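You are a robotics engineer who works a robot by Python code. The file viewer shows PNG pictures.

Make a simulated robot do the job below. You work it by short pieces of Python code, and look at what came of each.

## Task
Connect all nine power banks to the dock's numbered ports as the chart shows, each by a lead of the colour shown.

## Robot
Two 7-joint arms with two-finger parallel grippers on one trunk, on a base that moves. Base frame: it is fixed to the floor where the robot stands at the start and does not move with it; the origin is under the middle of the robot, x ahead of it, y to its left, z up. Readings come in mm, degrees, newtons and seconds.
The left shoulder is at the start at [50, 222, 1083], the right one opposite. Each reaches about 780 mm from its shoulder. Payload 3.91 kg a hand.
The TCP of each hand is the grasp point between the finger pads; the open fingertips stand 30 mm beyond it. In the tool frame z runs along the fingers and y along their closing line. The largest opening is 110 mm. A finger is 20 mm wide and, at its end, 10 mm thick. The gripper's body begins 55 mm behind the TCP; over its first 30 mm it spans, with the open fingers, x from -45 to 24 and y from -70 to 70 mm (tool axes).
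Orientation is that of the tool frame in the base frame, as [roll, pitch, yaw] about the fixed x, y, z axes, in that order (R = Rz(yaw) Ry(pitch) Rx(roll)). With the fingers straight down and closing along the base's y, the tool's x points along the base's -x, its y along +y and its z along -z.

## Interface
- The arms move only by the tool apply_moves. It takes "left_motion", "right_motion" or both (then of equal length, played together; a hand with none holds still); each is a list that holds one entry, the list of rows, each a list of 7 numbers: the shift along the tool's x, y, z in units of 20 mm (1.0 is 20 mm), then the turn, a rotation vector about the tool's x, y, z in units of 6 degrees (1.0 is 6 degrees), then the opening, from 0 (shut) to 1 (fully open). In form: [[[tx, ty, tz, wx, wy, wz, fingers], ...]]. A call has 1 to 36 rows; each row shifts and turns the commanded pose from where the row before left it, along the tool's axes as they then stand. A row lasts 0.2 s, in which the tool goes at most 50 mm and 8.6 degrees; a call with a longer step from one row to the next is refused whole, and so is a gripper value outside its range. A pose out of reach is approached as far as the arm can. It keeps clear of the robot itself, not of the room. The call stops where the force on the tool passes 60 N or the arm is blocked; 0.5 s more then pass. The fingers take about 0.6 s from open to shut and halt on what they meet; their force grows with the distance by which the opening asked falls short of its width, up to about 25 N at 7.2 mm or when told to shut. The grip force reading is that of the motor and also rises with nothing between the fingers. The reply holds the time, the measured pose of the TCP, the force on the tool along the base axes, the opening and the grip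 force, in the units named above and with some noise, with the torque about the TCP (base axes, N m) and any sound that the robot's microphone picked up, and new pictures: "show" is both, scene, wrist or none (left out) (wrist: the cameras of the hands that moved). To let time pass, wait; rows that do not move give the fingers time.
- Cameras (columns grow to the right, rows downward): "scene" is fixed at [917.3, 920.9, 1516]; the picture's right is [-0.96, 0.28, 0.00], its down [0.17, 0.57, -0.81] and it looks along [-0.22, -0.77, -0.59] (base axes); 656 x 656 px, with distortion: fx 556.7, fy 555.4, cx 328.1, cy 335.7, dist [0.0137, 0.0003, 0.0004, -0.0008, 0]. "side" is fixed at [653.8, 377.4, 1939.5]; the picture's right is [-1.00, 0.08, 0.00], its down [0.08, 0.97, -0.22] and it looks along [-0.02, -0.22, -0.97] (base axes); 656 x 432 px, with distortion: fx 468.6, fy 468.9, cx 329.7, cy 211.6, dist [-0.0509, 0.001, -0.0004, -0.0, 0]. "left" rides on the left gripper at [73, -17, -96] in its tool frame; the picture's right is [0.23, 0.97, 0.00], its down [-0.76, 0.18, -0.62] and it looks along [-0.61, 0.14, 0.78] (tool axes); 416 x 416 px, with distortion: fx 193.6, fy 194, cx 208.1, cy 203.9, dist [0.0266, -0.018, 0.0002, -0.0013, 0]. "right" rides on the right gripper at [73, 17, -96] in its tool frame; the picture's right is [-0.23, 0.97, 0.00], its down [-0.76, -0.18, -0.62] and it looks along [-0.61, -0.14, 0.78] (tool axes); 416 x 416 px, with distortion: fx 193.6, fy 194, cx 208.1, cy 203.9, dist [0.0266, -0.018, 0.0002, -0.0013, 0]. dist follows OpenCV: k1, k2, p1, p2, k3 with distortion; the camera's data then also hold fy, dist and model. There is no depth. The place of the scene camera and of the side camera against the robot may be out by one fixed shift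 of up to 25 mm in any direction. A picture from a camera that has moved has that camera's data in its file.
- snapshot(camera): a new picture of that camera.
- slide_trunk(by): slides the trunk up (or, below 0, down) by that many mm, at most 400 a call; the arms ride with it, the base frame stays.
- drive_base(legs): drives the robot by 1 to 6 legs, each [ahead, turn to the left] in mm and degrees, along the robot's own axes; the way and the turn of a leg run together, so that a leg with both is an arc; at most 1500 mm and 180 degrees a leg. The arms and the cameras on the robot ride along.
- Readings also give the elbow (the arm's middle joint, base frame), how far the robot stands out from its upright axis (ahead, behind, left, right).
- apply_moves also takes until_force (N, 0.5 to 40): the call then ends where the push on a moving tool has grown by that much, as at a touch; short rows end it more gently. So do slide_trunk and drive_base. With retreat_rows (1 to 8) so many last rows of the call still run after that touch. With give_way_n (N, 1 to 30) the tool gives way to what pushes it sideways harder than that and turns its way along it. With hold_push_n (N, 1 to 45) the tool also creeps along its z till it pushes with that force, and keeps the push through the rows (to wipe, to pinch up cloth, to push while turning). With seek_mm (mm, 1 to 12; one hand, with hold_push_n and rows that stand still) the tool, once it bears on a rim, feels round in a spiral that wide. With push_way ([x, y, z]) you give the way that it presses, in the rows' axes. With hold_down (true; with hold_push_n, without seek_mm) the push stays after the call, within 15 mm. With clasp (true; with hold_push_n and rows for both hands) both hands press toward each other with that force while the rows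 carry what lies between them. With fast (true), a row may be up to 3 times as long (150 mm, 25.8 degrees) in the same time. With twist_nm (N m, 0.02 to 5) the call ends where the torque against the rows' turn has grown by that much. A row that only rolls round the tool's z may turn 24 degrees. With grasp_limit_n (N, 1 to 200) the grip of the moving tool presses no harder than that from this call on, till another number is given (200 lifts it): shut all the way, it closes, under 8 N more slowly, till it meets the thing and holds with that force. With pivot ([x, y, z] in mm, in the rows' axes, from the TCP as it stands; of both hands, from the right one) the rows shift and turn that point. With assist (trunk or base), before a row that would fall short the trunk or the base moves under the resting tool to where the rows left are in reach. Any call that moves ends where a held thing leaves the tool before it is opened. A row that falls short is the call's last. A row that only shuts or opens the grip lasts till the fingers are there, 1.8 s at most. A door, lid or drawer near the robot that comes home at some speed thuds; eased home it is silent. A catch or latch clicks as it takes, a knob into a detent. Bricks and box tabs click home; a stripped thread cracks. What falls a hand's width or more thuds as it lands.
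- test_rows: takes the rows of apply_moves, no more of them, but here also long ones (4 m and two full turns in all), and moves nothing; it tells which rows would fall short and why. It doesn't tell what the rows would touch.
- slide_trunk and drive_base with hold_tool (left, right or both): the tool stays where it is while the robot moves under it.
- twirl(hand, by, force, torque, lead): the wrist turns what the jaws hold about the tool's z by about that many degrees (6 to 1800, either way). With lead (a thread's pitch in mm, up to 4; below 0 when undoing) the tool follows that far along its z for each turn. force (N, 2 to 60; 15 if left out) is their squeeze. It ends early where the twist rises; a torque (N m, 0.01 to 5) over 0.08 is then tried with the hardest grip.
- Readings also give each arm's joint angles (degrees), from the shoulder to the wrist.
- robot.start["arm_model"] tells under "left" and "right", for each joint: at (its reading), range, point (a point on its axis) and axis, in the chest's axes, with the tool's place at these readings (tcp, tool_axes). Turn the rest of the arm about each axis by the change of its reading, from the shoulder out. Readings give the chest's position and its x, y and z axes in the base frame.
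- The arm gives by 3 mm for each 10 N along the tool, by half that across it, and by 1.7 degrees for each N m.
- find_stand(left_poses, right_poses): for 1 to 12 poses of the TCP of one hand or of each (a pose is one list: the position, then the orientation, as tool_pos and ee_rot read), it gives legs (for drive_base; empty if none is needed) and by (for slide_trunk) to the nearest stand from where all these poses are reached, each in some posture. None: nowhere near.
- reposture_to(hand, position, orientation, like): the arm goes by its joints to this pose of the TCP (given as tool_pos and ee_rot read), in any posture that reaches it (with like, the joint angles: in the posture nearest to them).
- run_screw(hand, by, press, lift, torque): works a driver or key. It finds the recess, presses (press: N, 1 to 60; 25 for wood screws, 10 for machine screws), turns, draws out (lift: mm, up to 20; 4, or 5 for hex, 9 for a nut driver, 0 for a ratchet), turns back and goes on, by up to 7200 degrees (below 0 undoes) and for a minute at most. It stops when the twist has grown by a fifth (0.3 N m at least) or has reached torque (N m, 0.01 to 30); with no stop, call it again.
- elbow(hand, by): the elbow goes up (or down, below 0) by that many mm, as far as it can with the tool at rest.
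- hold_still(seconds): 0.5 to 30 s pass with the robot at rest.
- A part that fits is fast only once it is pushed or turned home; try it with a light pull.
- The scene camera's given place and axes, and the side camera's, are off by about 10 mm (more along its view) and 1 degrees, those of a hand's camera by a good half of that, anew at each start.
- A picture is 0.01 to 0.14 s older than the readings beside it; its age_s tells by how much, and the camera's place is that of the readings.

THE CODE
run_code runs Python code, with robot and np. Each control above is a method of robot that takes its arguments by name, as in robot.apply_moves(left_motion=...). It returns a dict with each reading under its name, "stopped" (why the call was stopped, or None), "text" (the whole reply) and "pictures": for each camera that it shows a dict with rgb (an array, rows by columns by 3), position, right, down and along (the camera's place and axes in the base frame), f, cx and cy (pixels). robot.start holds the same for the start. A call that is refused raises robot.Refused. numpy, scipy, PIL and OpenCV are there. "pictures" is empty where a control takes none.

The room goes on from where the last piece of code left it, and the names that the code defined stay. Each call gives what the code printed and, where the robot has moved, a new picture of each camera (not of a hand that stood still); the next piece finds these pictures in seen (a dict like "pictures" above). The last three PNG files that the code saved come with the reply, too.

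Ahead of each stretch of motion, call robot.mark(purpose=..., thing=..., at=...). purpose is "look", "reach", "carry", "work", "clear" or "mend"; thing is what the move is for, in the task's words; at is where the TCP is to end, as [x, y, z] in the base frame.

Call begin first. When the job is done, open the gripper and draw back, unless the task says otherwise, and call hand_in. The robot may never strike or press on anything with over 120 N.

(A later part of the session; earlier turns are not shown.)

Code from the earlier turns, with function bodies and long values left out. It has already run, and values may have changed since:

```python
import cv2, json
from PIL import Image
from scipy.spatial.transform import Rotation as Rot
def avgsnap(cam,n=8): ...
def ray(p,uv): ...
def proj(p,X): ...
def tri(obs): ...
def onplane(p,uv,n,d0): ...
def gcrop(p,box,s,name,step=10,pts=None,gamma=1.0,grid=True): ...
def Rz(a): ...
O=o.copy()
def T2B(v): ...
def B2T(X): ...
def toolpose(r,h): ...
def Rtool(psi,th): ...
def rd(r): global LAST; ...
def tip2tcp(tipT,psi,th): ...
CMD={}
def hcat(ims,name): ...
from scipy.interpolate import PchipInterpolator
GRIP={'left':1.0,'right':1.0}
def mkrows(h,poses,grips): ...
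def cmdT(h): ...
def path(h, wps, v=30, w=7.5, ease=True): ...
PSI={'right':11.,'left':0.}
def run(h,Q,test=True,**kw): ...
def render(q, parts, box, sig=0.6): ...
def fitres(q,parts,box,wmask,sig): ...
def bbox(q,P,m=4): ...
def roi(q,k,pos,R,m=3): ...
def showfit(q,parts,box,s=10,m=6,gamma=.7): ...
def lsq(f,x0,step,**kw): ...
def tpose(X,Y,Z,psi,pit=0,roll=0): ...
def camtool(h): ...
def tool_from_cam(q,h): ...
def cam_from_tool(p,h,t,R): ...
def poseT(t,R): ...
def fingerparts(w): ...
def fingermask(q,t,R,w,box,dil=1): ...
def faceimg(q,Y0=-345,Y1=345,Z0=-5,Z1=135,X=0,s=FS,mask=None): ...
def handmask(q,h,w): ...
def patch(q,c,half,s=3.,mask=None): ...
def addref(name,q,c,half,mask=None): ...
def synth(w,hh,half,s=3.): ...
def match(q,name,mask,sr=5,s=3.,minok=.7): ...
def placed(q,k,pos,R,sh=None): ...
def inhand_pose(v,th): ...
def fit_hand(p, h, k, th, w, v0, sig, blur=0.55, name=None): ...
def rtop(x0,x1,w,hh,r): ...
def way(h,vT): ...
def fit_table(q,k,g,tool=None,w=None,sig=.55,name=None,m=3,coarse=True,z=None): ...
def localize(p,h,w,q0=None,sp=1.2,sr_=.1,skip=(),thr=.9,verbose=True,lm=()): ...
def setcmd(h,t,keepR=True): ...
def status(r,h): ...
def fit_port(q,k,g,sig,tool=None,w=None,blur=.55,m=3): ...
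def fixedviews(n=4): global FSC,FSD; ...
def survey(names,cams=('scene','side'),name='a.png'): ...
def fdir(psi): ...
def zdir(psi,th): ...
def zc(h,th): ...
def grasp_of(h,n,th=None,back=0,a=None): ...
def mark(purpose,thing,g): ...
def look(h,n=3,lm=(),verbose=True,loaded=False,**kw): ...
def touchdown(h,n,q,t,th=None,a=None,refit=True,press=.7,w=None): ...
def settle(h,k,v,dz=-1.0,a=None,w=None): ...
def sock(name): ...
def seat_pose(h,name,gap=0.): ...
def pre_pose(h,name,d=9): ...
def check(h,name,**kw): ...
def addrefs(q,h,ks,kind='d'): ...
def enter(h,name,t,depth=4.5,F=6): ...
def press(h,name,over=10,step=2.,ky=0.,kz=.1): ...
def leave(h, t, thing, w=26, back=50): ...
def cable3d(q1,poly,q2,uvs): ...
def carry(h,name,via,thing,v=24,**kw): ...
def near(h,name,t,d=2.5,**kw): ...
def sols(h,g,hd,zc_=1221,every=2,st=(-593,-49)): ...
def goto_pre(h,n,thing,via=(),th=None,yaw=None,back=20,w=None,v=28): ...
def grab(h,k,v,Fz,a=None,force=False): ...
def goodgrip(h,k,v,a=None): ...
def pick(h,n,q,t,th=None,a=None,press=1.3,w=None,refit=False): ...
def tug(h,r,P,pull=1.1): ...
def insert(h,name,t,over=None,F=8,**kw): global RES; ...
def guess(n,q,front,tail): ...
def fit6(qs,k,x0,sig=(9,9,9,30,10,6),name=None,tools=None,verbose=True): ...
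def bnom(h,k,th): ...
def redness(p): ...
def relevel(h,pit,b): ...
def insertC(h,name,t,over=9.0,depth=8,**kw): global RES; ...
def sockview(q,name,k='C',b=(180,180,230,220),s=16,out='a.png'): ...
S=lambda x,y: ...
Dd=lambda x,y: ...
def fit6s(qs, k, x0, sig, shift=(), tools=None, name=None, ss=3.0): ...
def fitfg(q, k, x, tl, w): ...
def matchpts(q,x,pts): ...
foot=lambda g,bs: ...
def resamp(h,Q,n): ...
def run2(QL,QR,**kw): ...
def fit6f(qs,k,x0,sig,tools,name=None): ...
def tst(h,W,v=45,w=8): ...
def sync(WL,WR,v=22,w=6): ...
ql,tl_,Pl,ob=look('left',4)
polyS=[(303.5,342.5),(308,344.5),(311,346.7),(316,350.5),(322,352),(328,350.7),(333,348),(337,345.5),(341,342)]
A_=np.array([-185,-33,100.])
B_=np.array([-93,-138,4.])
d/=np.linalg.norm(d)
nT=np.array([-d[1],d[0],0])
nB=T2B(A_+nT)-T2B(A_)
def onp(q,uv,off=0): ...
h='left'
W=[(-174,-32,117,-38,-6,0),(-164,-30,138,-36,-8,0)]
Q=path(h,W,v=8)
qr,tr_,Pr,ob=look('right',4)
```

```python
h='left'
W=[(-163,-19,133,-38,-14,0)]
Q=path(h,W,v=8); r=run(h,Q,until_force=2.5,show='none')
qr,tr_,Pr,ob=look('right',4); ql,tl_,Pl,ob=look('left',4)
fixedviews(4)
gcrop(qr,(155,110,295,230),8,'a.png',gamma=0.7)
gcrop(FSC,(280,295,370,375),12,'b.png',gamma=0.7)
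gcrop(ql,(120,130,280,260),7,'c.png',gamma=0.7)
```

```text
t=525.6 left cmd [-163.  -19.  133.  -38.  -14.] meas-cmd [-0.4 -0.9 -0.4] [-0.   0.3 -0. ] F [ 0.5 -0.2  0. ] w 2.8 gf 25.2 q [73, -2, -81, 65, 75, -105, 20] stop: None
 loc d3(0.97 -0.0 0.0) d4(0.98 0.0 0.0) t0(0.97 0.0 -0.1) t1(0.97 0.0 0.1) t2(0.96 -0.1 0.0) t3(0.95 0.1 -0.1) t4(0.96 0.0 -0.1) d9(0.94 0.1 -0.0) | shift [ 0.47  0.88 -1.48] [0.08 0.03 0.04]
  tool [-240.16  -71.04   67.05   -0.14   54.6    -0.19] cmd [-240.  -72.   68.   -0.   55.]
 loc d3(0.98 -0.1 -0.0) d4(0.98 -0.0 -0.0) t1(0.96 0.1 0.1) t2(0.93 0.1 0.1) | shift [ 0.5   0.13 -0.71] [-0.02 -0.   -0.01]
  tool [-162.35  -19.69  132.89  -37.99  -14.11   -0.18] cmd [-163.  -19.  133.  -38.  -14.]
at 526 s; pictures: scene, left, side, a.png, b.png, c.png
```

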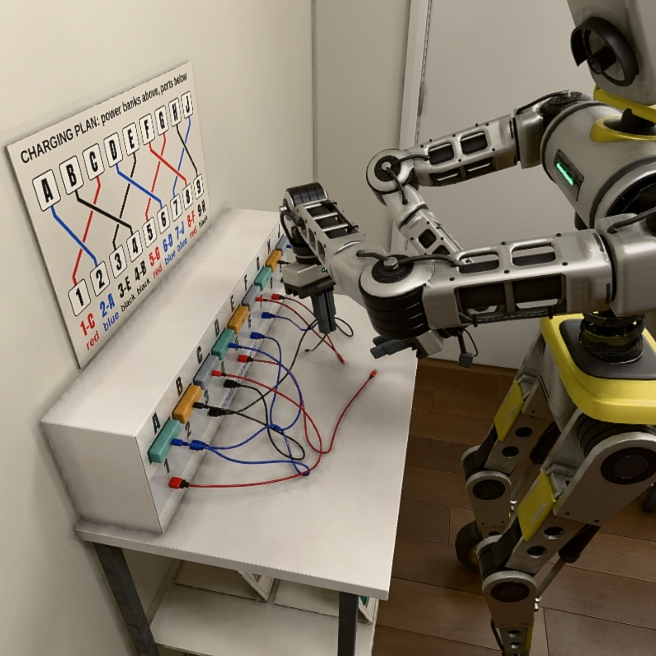

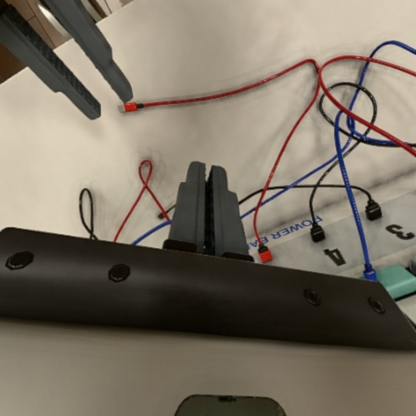

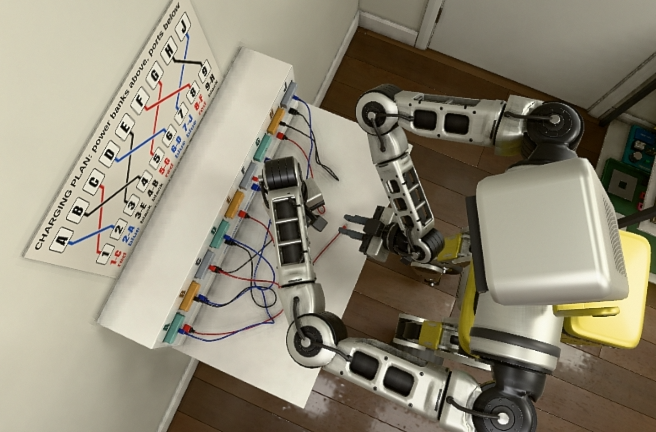

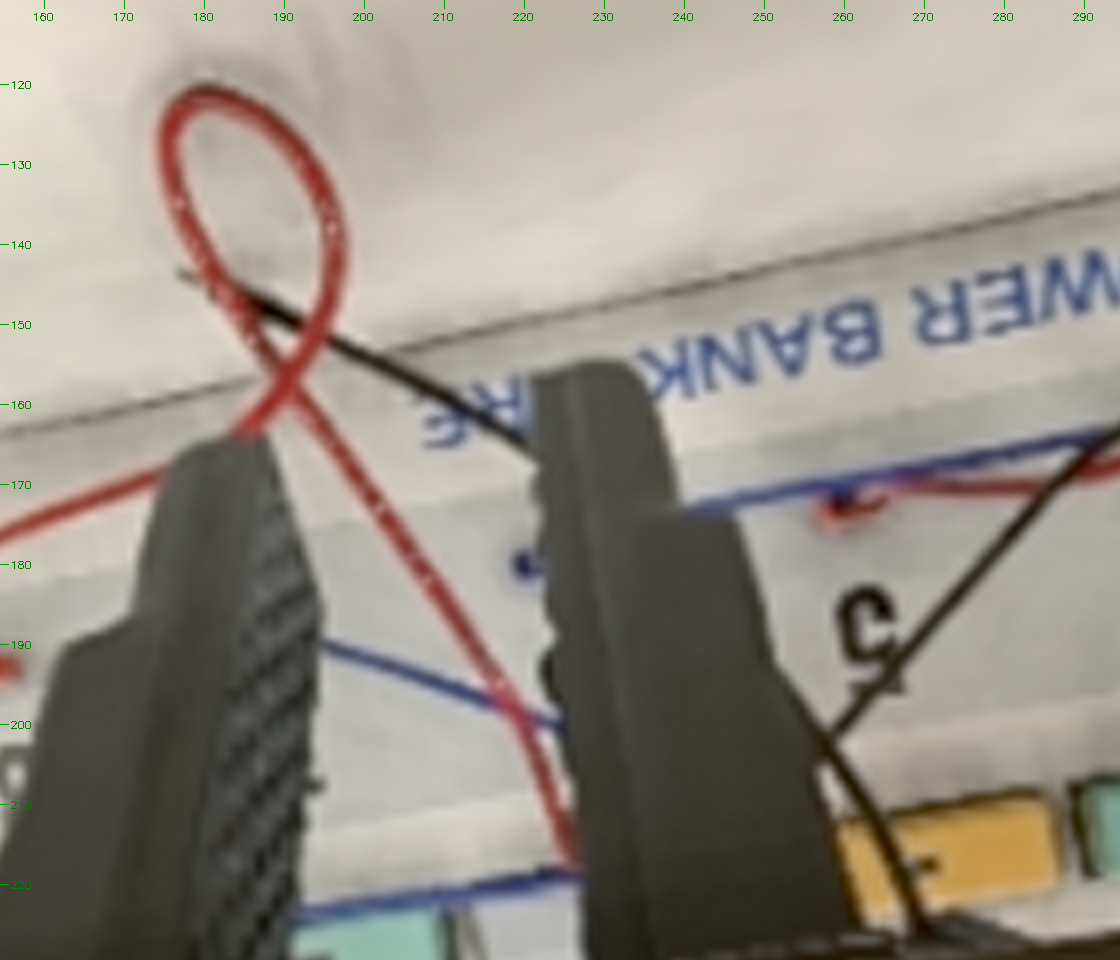

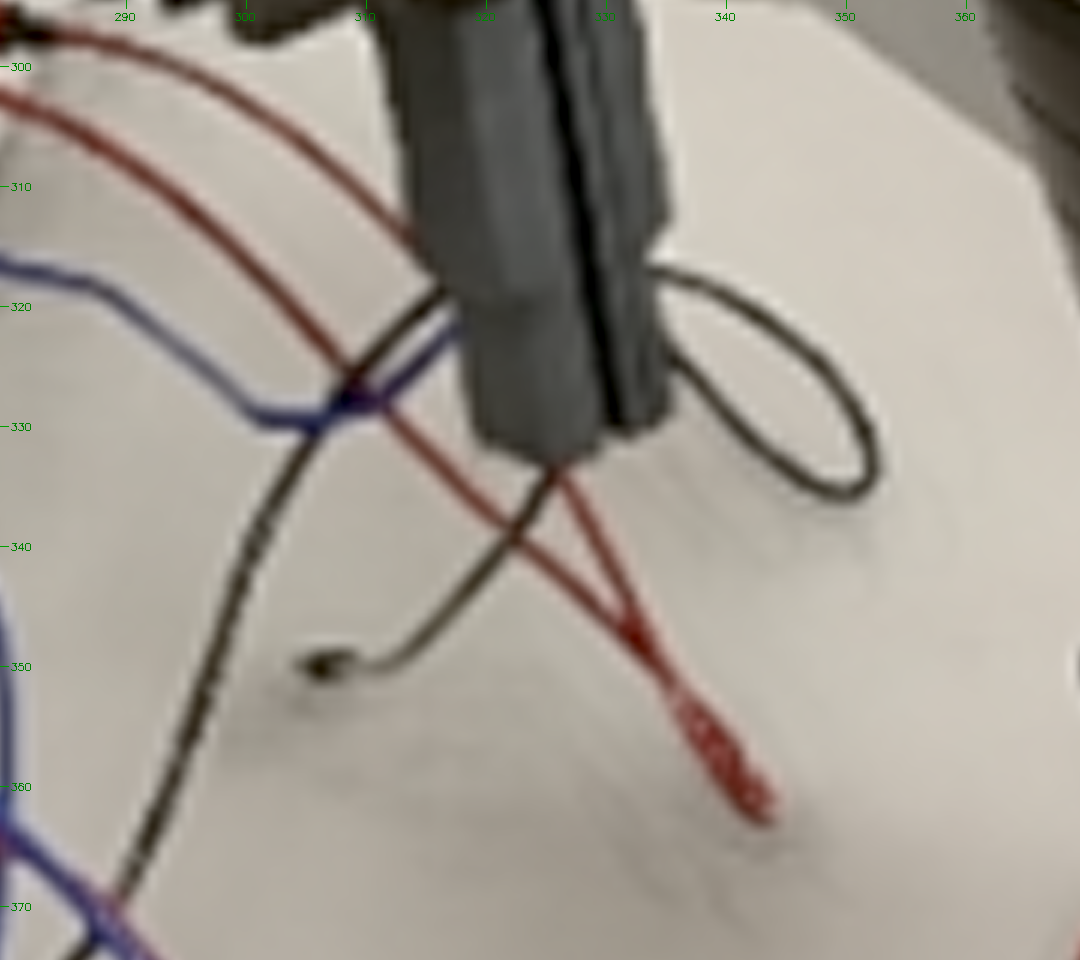

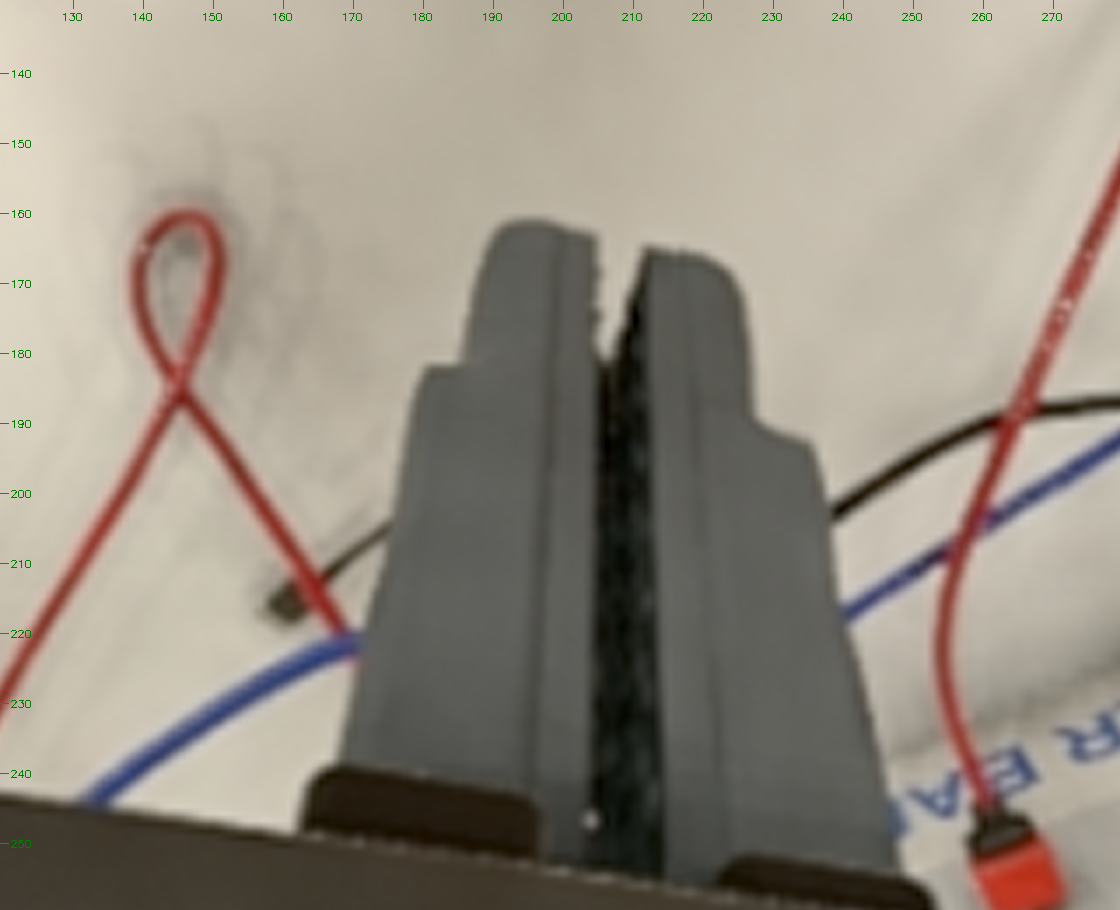

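```python
from scipy.optimize import least_squares
obsS=[(304.5,350),(307,350),(312,350.3),(314,348.7),(318,344.5),(322.3,339.5),(326,334)]
obsR=[(177,143.5),(183,146),(190,149),(196,152),(205,157),(213,161.5),(221,166.5),(252,192.5),(258,202),(264,212),(269,223)]
obsL=[(160,216),(166,212),(175,205)]
uu=np.linspace(0,1,400)[:,None]
def bez(x):
    C=x.reshape(5,3); from math import comb
    return sum(comb(4,i)*uu**i*(1-uu)**(4-i)*C[i] for i in range(5))
def pj(q,X): return np.array([proj(q,T2B(a)) for a in X]) if False else proj(q,np.array([T2B(a) for a in X]))
def dline(Pp,uv):
    a=Pp[:-1];b=Pp[1:];d=b-a;t=np.clip(((uv-a)*d).sum(1)/((d*d).sum(1)+1e-12),0,1);e=uv-(a+t[:,None]*d);i=(e**2).sum(1).argmin();return e[i]
x0=np.linspace([-95,-122,0],[-162,-20,135],5).ravel()
def rs(x):
    B=bez(x)[::3]; B=np.vstack([B,x[-3:]]); out=[]
    for q,o in((FSC,obsS),(qr,obsR),(ql,obsL)):
        Pp=pj(q,B); out+= [dline(Pp,np.array(u,float)) for u in o]
    C=x.reshape(5,3)
    return np.r_[np.ravel(out),(proj(qr,T2B(C[0]))-obsR[0]),(C[0,2]-1)*.5,(C[4]-[-162,-20,135])*.2,np.diff(C,2,axis=0).ravel()*.03]
s_=least_squares(rs,x0); B=bez(s_.x); L=np.r_[0,np.cumsum(np.linalg.norm(np.diff(B,axis=0),axis=1))]
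print(s_.fun[:42].round(1))
for s in np.arange(0,L[-1],15):
    i=np.searchsorted(L,s); d=B[max(i-1,0)]-B[min(i+1,399)]; print(s,B[i].round(1),(d/np.linalg.norm(d)).round(2))
print(L[-1]); STR=(B,L)
print('link',B2T(tri([(FSC,(308,328)),(qr,(232,203))])[0]))
```

```text
[-0.8  0.5 -0.   0.1  0.2  0.5  0.   0.  -0.2 -0.2  0.1  0.1  0.1  0.1 -0.1  0.   0.  -0.   0.1 -0.2  0.  -0.1 -0.1  0.2 -0.1  0.2 -0.1  0.2  0.4 -0.3 -0.2
  0.1 -0.1  0.1 -0.1  0.  -0.5 -0.5  0.1  0.2  0.1  0.1]
0.0 [ -94.2 -125.3   -0.4] [ 0.42 -0.73 -0.54]
15.0 [-100.3 -114.1    8. ] [ 0.38 -0.73 -0.56]
30.0 [-105.8 -103.2   16.5] [ 0.36 -0.73 -0.58]
45.0 [-111.2  -92.2   25.4] [ 0.34 -0.72 -0.6 ]
60.0 [-116.1  -81.6   34.4] [ 0.33 -0.71 -0.62]
75.0 [-121.2  -71.    44.2] [ 0.33 -0.68 -0.65]
90.0 [-126.2  -61.1   54.1] [ 0.34 -0.65 -0.68]
105.0 [-131.4  -51.7   64.8] [ 0.35 -0.6  -0.72]
120.0 [-136.7  -43.3   75.7] [ 0.37 -0.53 -0.76]
135.0 [-142.4  -35.8   87.7] [ 0.38 -0.45 -0.81]
150.0 [-148.3  -29.8  100.2] [ 0.39 -0.35 -0.85]
165.0 [-154.1  -25.4  112.9] [ 0.4  -0.24 -0.88]
180.0 [-160.1  -22.6  126.3] [ 0.39 -0.14 -0.91]
188.68155941028314
link [-116.5   -60.4   100.73]
at 526 s; pictures: none, as the robot has not moved
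```

```python
def R6(a): return Rtool(a[3],a[4])@Rz(a[5])
def pose6(a):
    p,R=tip2tcp(np.array(a[:3],float),a[3],a[4]); return p,R@Rz(a[5])
def path6(W,v=22,w=6.5,ease=True):
    W=np.array(W,float)
    def cst(D):
        Rs=Rot.from_matrix([R6(a) for a in D]); an=np.degrees((Rs[1:]*Rs[:-1].inv()).magnitude())
        return np.maximum(np.maximum(np.linalg.norm(np.diff(D[:,:3],axis=0),axis=1)/v,an/w),1e-6)
    u=np.r_[0,np.cumsum(np.maximum(cst(W),1e-3))]; F=PchipInterpolator(u,W); u2=np.linspace(0,u[-1],400); c=np.r_[0,np.cumsum(cst(F(u2)))]
    n=max(1,int(np.ceil(c[-1]+(1.2 if ease else 0)))); st=np.ones(n)
    if ease and n>2: st[0]=.5; st[-1]=.35
    Q=F(np.interp(np.cumsum(st)/st.sum()*c[-1],c,u2)); Q[-1]=W[-1]; return Q
def rows6(h,Q):
    ps=[pose6(a) for a in Q]; return ps,mkrows(h,ps,np.clip(np.array(Q)[:,6]/110,0,1))
def tst6(h,W):
    Q=path6(W,v=40,w=8,ease=False)
    if len(Q)>36: Q=Q[np.linspace(0,len(Q)-1,36).round().astype(int)]
    return len(Q),robot.test_rows(**{h+'_motion':[rows6(h,Q)[1]]})['text']
def run6(h,Q,**kw):
    Q=np.array(Q,float); ps,rows=rows6(h,Q); tr=robot.test_rows(**{h+'_motion':[rows]})
    if not tr['text'].startswith('every row is in reach'): print('TEST:',tr['text']); return None
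    r=rd(robot.apply_moves(**{h+'_motion':[rows]},**kw)); GRIP[h]=rows[-1][6]; PSI[h]=Q[-1,3]
    CMD[h]=toolpose(r,h) if r['stopped'] else ps[-1]; status(r,h); return r
def boxes(h,w):
    sy=17 if h=='right' else -17; b=[]
    for s in(1,-1):
        b+=[((0,s*(w/2+5),-10),(10,5,10)),((0,s*(w/2+8),-52),(10,8,33))]
    return b+[((-10.5,0,-100),(34.5,66,15)),((-5,0,-150),(45,55,35)),((80,sy,-135),(19,19,19))]
def bdist(P,tip,R,bx):
    p=(P-tip)@R; return np.array([np.linalg.norm(np.maximum(np.abs(p-np.array(c))-e,0),axis=1).min() for c,e in bx])
def bpts(tip,R,bx,n=7):
    g=np.stack(np.meshgrid(*[np.linspace(-1,1,n)]*3),-1).reshape(-1,3); return np.vstack([tip+(np.array(c)+g*e)@R.T for c,e in bx])
def pl(P,n=12): P=np.array(P,float); return np.vstack([np.linspace(a,b,n) for a,b in zip(P[:-1],P[1:])])
cL=cmdT('left'); PL_=bpts(cL[:3],Rtool(cL[3],cL[4]),boxes('left',3),9)
R1p=pl([(-60,-72,135),(-107,-75,101),(-142,-91,54),(-156,-98,37),(-163,-104,18),(-170,-105,5),(-178,-96,3),(-177,-86,13),(-172,-84,24),(-156,-98,37),(-130,-130,50)])
Lk=pl([(-150,-28,128),(-120,-52,102),(-110,-40,98),(-80,30,80)]); B1p=pl([(-60,-130,62),(-108,-62,95),(-120,-55,102),(-120,-100,108),(-110,-200,130)])
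B,L=STR
def pinch(s,yaw,tilt,dep=8):
    i=np.searchsorted(L,s); p=B[i]; d=B[i-1]-B[i+1]; d/=np.linalg.norm(d); R=Rtool(yaw,tilt); dl=d@R; roll=np.degrees(np.arctan2(dl[1],dl[0]))
    a=np.r_[p,yaw,tilt,roll]; R=R6(a); a[:3]=p+R[:,2]*dep; return a,d@R
for s in (85,100,112):
  for yaw,tilt in((0,62),(10,62),(20,62),(0,72),(10,55),(20,50),(30,50)):
    a,dl=pinch(s,yaw,tilt); R=R6(a); bx=boxes('right',16)
    print(s,a.round(0),dl.round(2),'L %.0f R1 %.0f link %.0f B1 %.0f zmin %.0f'%(bdist(PL_,a[:3],R,bx).min(),bdist(R1p,a[:3],R,bx).min(),bdist(Lk,a[:3],R,bx).min(),bdist(B1p,a[:3],R,bx).min(),bpts(a[:3],R,bx,2)[:,2].min()))
```

```text
85 [-118.  -64.   47.    0.   62.  -57.] [0.79 0.   0.61] L 11 R1 1 link 24 B1 23 zmin 27
85 [-118.  -63.   47.   10.   62.  -55.] [0.86 0.   0.51] L 19 R1 0 link 28 B1 22 zmin 26
85 [-118.  -62.   47.   20.   62.  -53.] [ 0.92 -0.    0.4 ] L 27 R1 0 link 29 B1 22 zmin 24
85 [-117.  -64.   48.    0.   72.  -51.] [ 0.85 -0.    0.53] L 25 R1 0 link 32 B1 25 zmin -2
85 [-118.  -63.   46.   10.   55.  -59.] [0.83 0.   0.56] L 11 R1 1 link 24 B1 20 zmin 29
85 [-119.  -62.   46.   20.   50.  -58.] [ 0.86 -0.    0.5 ] L 9 R1 0 link 24 B1 17 zmin 30
85 [-119.  -61.   46.   30.   50.  -54.] [0.92 0.   0.4 ] L 12 R1 0 link 25 B1 16 zmin 30
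100 [-123.  -55.   57.    0.   62.  -53.] [0.77 0.   0.64] L 6 R1 10 link 18 B1 16 zmin 34
100 [-123.  -53.   57.   10.   62.  -52.] [ 0.84 -0.    0.54] L 12 R1 7 link 17 B1 16 zmin 33
100 [-123.  -52.   57.   20.   62.  -51.] [0.9  0.   0.43] L 19 R1 6 link 17 B1 15 zmin 32
100 [-122.  -55.   59.    0.   72.  -47.] [0.84 0.   0.55] L 19 R1 11 link 22 B1 19 zmin 6
100 [-123.  -54.   57.   10.   55.  -56.] [ 0.8 -0.   0.6] L 2 R1 7 link 15 B1 13 zmin 40
100 [-124.  -53.   56.   20.   50.  -56.] [0.84 0.   0.54] L 1 R1 7 link 13 B1 11 zmin 40
100 [-124.  -52.   56.   30.   50.  -52.] [0.89 0.   0.45] L 4 R1 5 link 13 B1 11 zmin 40
112 [-127.  -48.   66.    0.   62.  -50.] [ 0.75 -0.    0.66] L 3 R1 17 link 13 B1 13 zmin 39
112 [-127.  -46.   66.   10.   62.  -49.] [0.82 0.   0.57] L 10 R1 17 link 12 B1 12 zmin 39
112 [-127.  -45.   66.   20.   62.  -48.] [0.88 0.   0.47] L 17 R1 14 link 11 B1 11 zmin 38
112 [-126.  -48.   67.    0.   72.  -44.] [ 0.82 -0.    0.57] L 17 R1 16 link 15 B1 15 zmin 11
112 [-127.  -47.   65.   10.   55.  -53.] [0.77 0.   0.63] L 0 R1 16 link 9 B1 9 zmin 48
112 [-128.  -46.   65.   20.   50.  -54.] [0.81 0.   0.58] L 0 R1 14 link 7 B1 8 zmin 49
112 [-129.  -45.   65.   30.   50.  -51.] [0.87 0.   0.49] L 0 R1 13 link 7 B1 8 zmin 49
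at 526 s; pictures: none, as the robot has not moved
```

```python
a,dl=pinch(106,10,65); R=R6(a); bx=boxes('right',18); print(a,dl)
PIN=a.copy(); z_=R[:,2]
W=[np.r_[cmdT('right'),0,22],np.r_[a[:3]-z_*62,a[3:],18],np.r_[a[:3]-z_*30,a[3:],18]]
Q=path6(W+[np.r_[a,18]])
for q_ in Q: 
    R=R6(q_); print(q_.round(0),'L %.0f R1 %.0f link %.0f B1 %.0f str %.0f zmin %.0f'%tuple([bdist(X,q_[:3],R,bx).min() for X in (PL_,R1p,Lk,B1p,B)]+[bpts(q_[:3],R,bx,2)[:,2].min()]))
ro=a[5]
Wc=[np.r_[a,0],(-160,-10,76,10,65,ro,0),(-218,-8,90,5,65,ro,0),(-236,-70,84,-10,65,ro,0),(-232,-100,52,-15,65,ro,0)]
print(tst6('right',W+Wc))
print(tst('left',[(-190,0,200,-50,0),(-243,-70,40,-103,7),(-243,-70,4,-103,7),(-230,-80,100,-70,7),(-120,-130,150,-10,7),(-20,-144,145,0,7)]))
```

```text
[-124.62  -49.86   62.03   10.     65.    -49.36] [0.85 0.   0.53]
[-240.  -72.   70.    1.   56.   -3.   22.] L 87 R1 82 link 102 B1 117 str 92 zmin 52
[-239.  -72.   73.    2.   57.   -8.   21.] L 86 R1 83 link 102 B1 114 str 92 zmin 51
[-238.  -72.   76.    3.   58.  -13.   21.] L 85 R1 83 link 101 B1 111 str 92 zmin 50
[-236.  -71.   79.    4.   59.  -19.   20.] L 84 R1 83 link 99 B1 108 str 91 zmin 49
[-233.  -71.   81.    5.   60.  -24.   20.] L 82 R1 82 link 96 B1 104 str 88 zmin 49
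[-230.  -70.   83.    6.   61.  -29.   20.] L 78 R1 81 link 92 B1 100 str 85 zmin 49
[-224.  -69.   85.    7.   62.  -35.   19.] L 71 R1 78 link 85 B1 94 str 79 zmin 50
[-217.  -67.   87.    8.   63.  -40.   19.] L 61 R1 74 link 77 B1 87 str 72 zmin 51
[-205.  -65.   88.    9.   64.  -45.   18.] L 50 R1 67 link 65 B1 76 str 60 zmin 53
[-186.  -61.   88.   10.   65.  -49.   18.] L 34 R1 55 link 48 B1 57 str 43 zmin 54
[-167.  -57.   83.   10.   65.  -49.   18.] L 29 R1 38 link 33 B1 38 str 28 zmin 49
[-149.  -54.   74.   10.   65.  -49.   18.] L 30 R1 20 link 22 B1 22 str 14 zmin 40
[-131.  -51.   65.   10.   65.  -49.   18.] L 20 R1 13 link 17 B1 17 str 9 zmin 31
[-125.  -50.   62.   10.   65.  -49.   18.] L 16 R1 12 link 15 B1 13 str 9 zmin 28
(15, 'every row is in reach')
(25, 'left hand would fall short: row 24, 25 (row 24: joint 2 at its end (1 is at the shoulder); short by 10.0 mm and 1.0 degrees; no clear posture reaches the last pose from here; it does with the base 200.0 mm ahead and 0.0 to the left and the trunk moved by -300.0; it does with the tool turned by [-28.0, -9.0, -3.0] degrees about the base axes; with assist the robot looks for a place from which the rows are in reach)')
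at 526 s; pictures: scene, side
```

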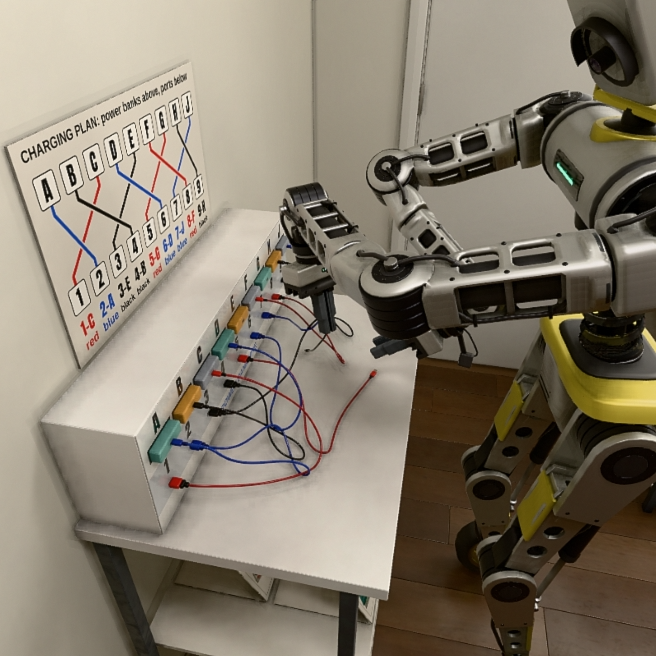

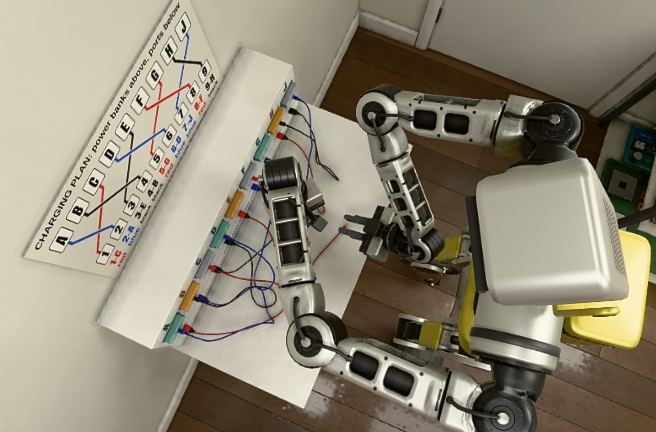

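```python
h='right'; a=PIN; z_=R6(a)[:,2]
mark('reach','black lead of port 3 (strand by its small plug)',a[:5])
W=[np.r_[cmdT(h),0,22],np.r_[a[:3]-z_*62,a[3:],18],np.r_[a[:3]-z_*26,a[3:],18]]
Q=path6(W); r=run6(h,np.vstack([Q,Q[-1]]),show='none')
qr,tr_,Pr,ob=look('right',4); fixedviews(3)
def ov(q,box,s,Xs,col=(0,255,0)):
    c=gcrop(q,box,s,None,gamma=.7); c=np.ascontiguousarray(c)
    for X in Xs:
        u=(proj(q,T2B(X))-np.array(box[:2])+.5)*s-.5; cv2.circle(c,(int(u[0]),int(u[1])),3,col,-1)
    return c
Image.fromarray(ov(qr,(110,50,330,270),5,B[::12])).save('a.png')
gcrop(FSC,(280,295,390,385),10,'b.png',gamma=0.7)
```

```text
t=528.5 right cmd [-147.83  -53.95   73.02   36.21   62.54] meas-cmd [0.6 0.8 0.4] [-0.3  0.1 -0. ] F [-0.3  0.4 -0.3] w 18.1 gf 0.1 q [82, 7, -142, 112, 4, -93, 91] stop: None
 loc d8(0.97 0.2 0.0) t0(0.96 0.1 -0.1) t1(0.94 0.1 0.0) t2(0.95 0.0 0.0) t3(0.95 0.1 0.0) d7(0.97 -0.1 -0.0) | shift [-0.96 -1.61 -1.95] [0.05 0.04 0.02]
  tool [-147.8   -54.5    71.62   36.38   62.31  -43.6 ] cmd [-147.83  -53.95   73.02   36.21   62.54]
at 528 s; pictures: scene, right, side, a.png, b.png
```

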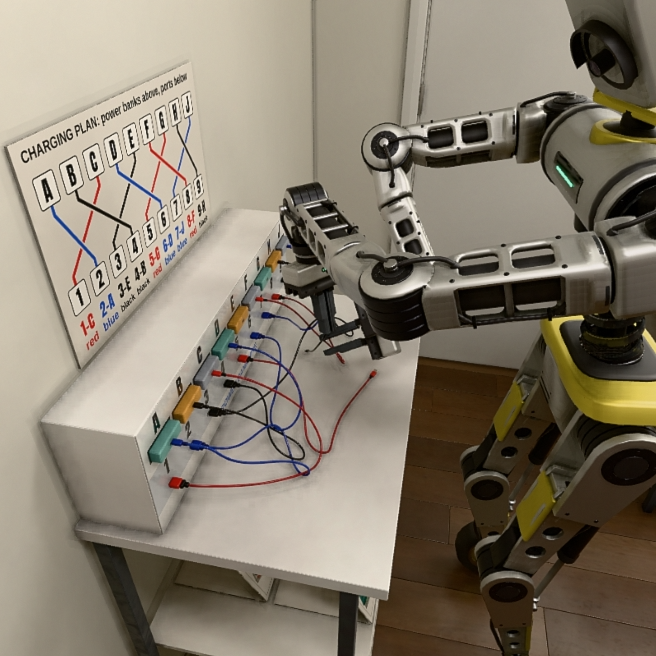

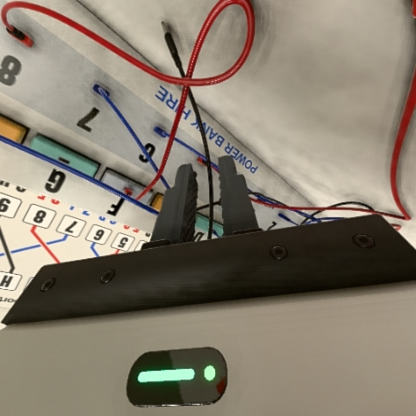

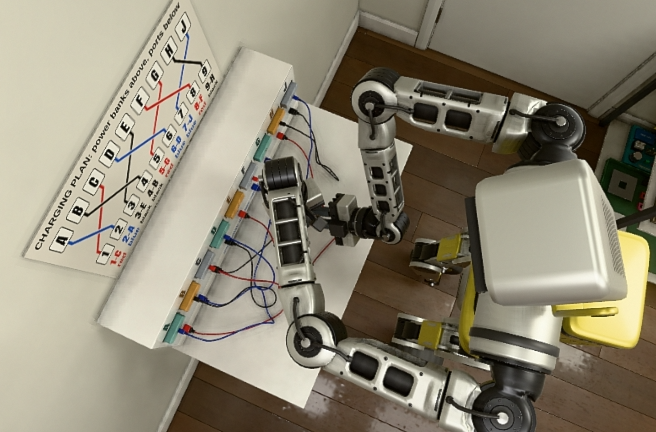

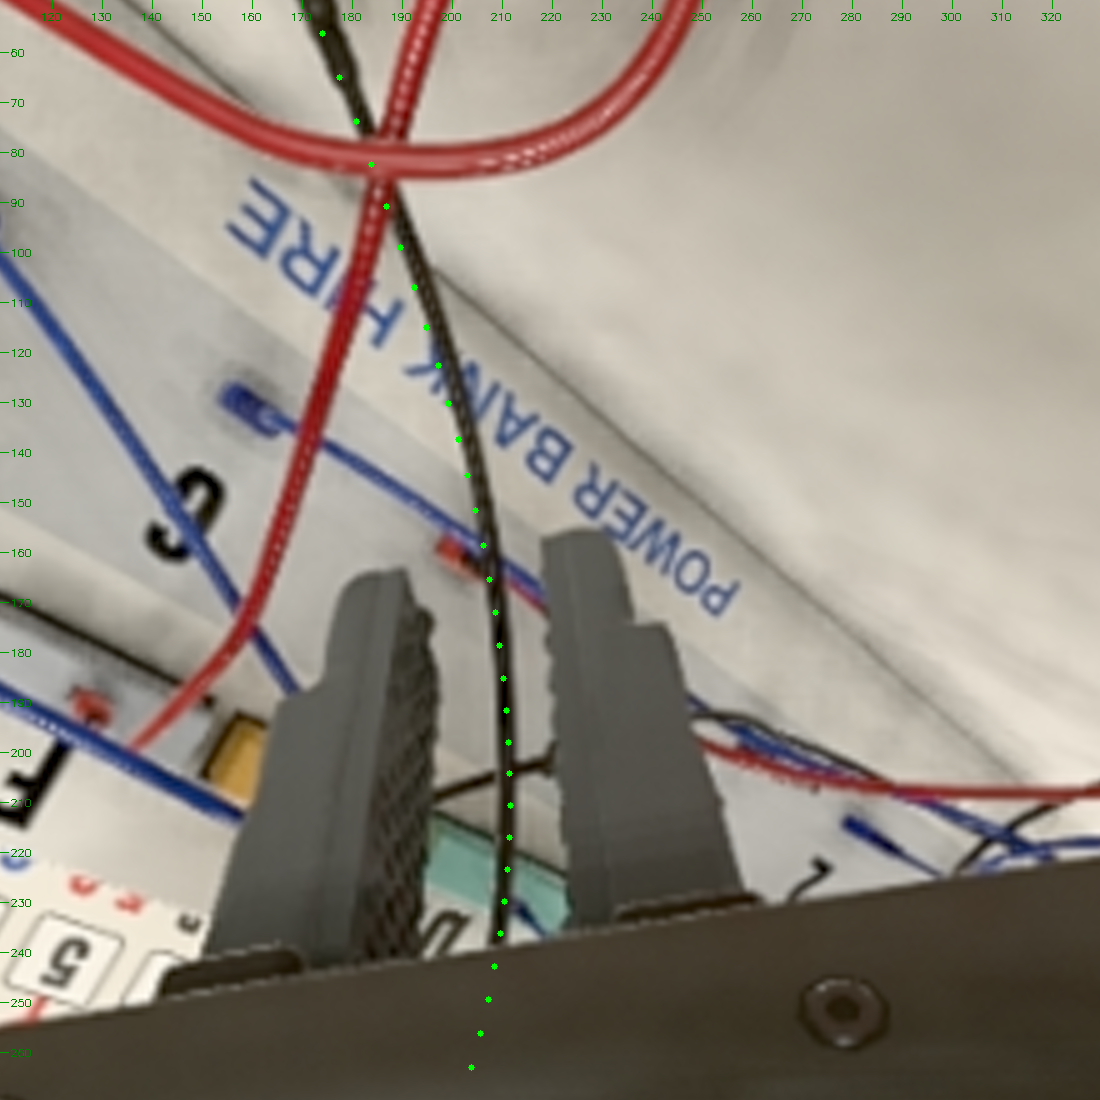

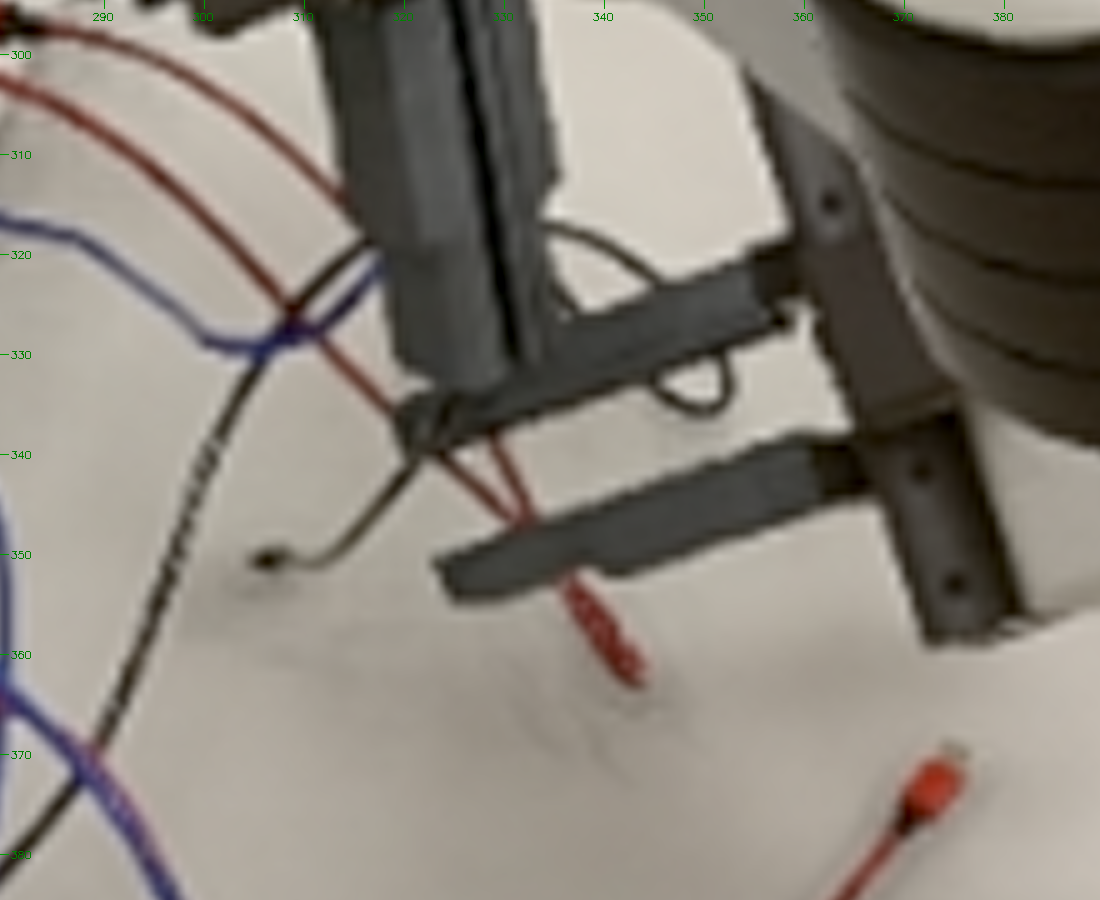

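```python
h='right'; a=PIN.copy(); z_=R6(a)[:,2]; a[:3]+=z_*2+[0,0,.7]; PIN2=a.copy()
Q=[np.r_[a[:3]-z_*d,a[3:],w] for d,w in((19,18),(9,17),(2,16),(0,14),(0,0),(0,0))]
r=run6(h,Q,show='none')
qr=avgsnap('right',3); fixedviews(3)
hcat([gcrop(qr,(110,20,330,250),4,None,gamma=.7),gcrop(FSC,(280,295,380,385),9,None,gamma=0.7)],'a.png')
```

```text
t=530.3 right cmd [-122.84  -49.54   61.89   36.21   62.54] meas-cmd [ 0.1  1.3 -0.6] [-0.2  0.2 -0.1] F [-0.2  0.1  0.2] w 2.9 gf 25.0 q [78, 12, -136, 106, 0, -88, 85] stop: None
at 530 s; pictures: scene, right, side, a.png
```

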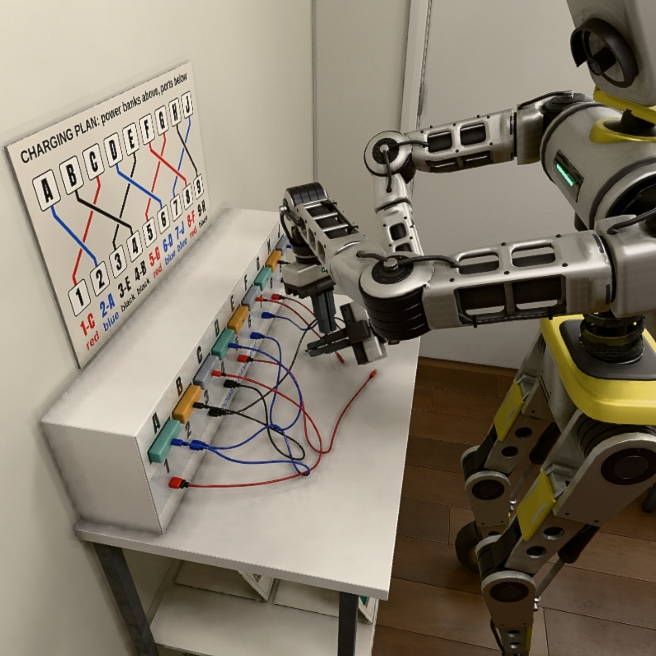

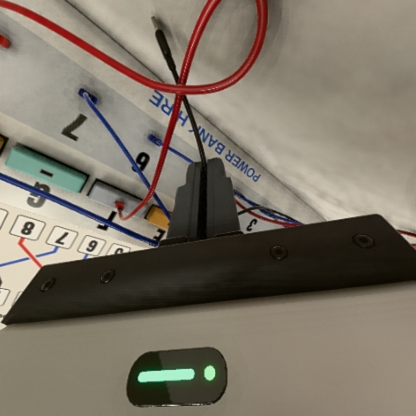

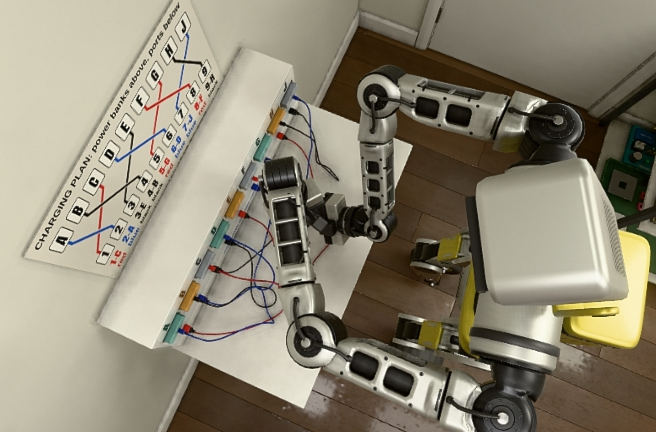

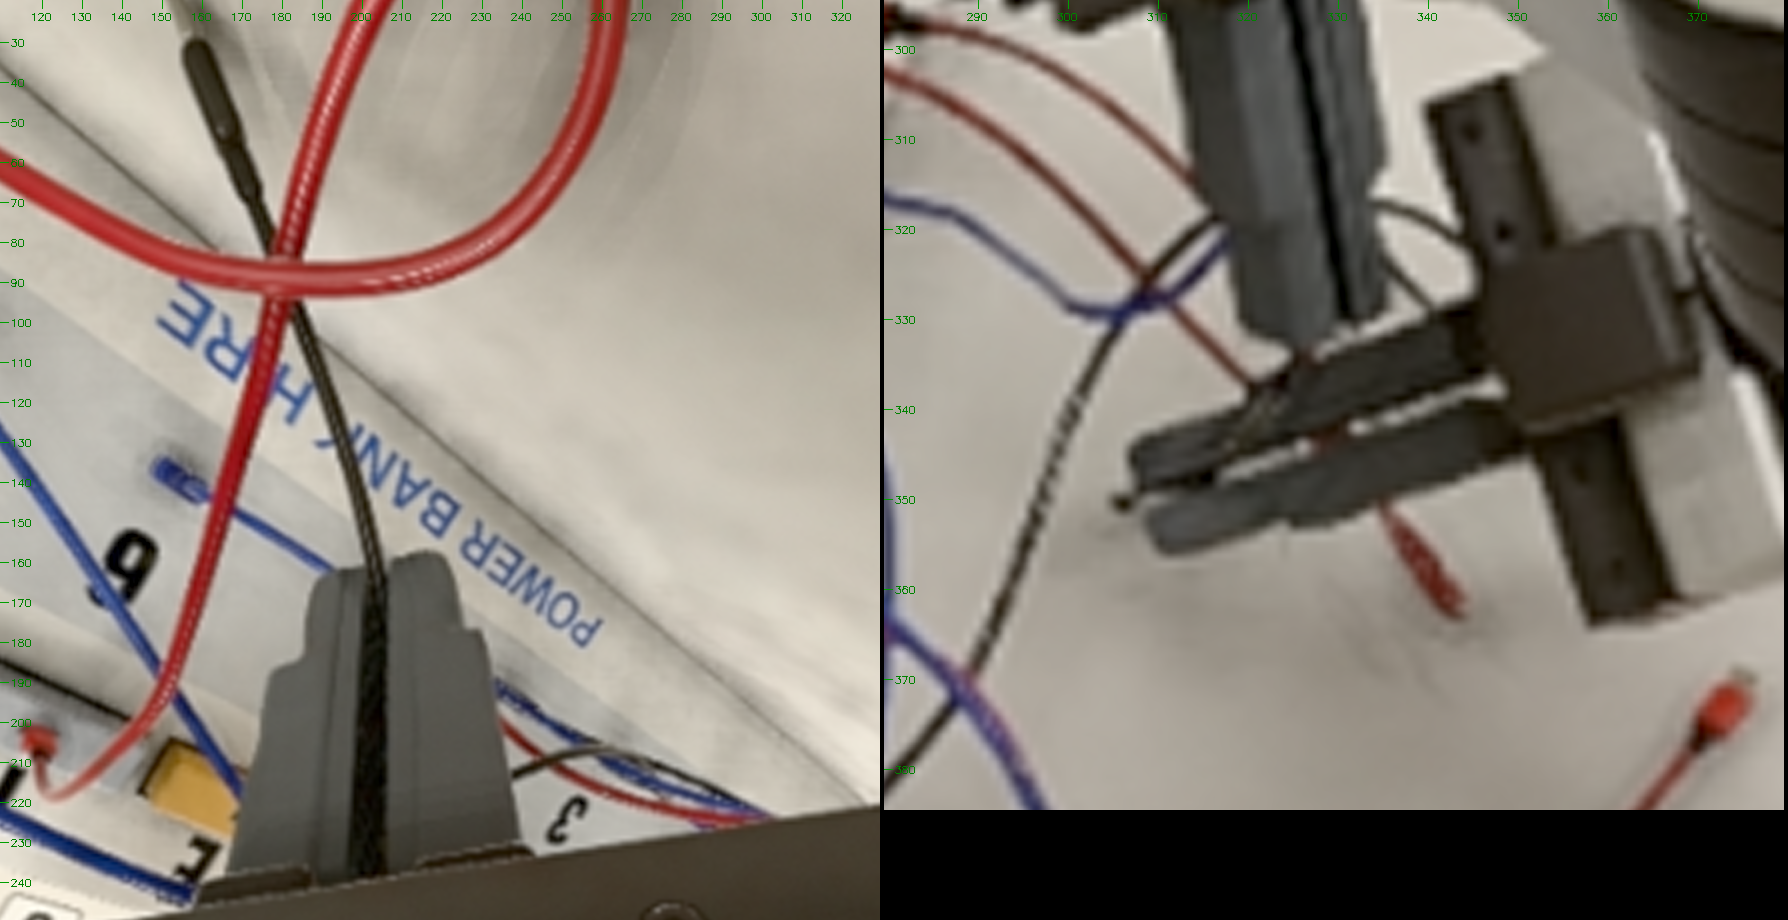

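```python
h='left'; c=cmdT(h)
g=np.array([-200,115,215,-40,0.]); mark('clear','black lead of port 3',g)
r=run(h,[np.r_[c,12]],show='none')
Q=path(h,[np.r_[c[:3]-zdir(c[3],c[4])*32,c[3:],16],(-168,20,200,-39,-8,19),np.r_[g,19]],v=26); r=run(h,Q,show='none')
ql,tl_,Pl,ob=look('left',3); qr=avgsnap('right',3); fixedviews(3)
gcrop(ql,(0,60,300,300),4,'a.png',gamma=.7); gcrop(FSC,(260,270,420,400),7,'b.png',gamma=0.7); gcrop(FSD,(250,120,400,270),6,'c.png',gamma=0.7)
```

```text
t=530.9 left cmd [-163.  -19.  133.  -38.  -14.] meas-cmd [-0.3 -0.6 -0.1] [-0.1  0.2 -0. ] F [-0.   0.1 -0.3] w 12.1 gf 0.1 q [73, -2, -80, 65, 75, -105, 20] stop: None
t=533.3 left cmd [-200.  115.  215.  -40.    0.] meas-cmd [-0.3 -0.6  0.9] [ 0.  -0.1  0.3] F [-0.9 -0.8  0.3] w 18.9 gf 0.1 q [83, 35, -80, 107, 86, -97, 24] stop: None
 loc d1(0.99 -0.1 0.0) d2(0.98 0.2 -0.0) | shift [ 1.07  0.66 -0.63] [-0.01 -0.   -0.01]
  tool [-199.08  115.05  216.09  -39.63    0.04    0.08] cmd [-200.  115.  215.  -40.    0.]
at 533 s; pictures: scene, left, side, a.png, b.png, c.png
```

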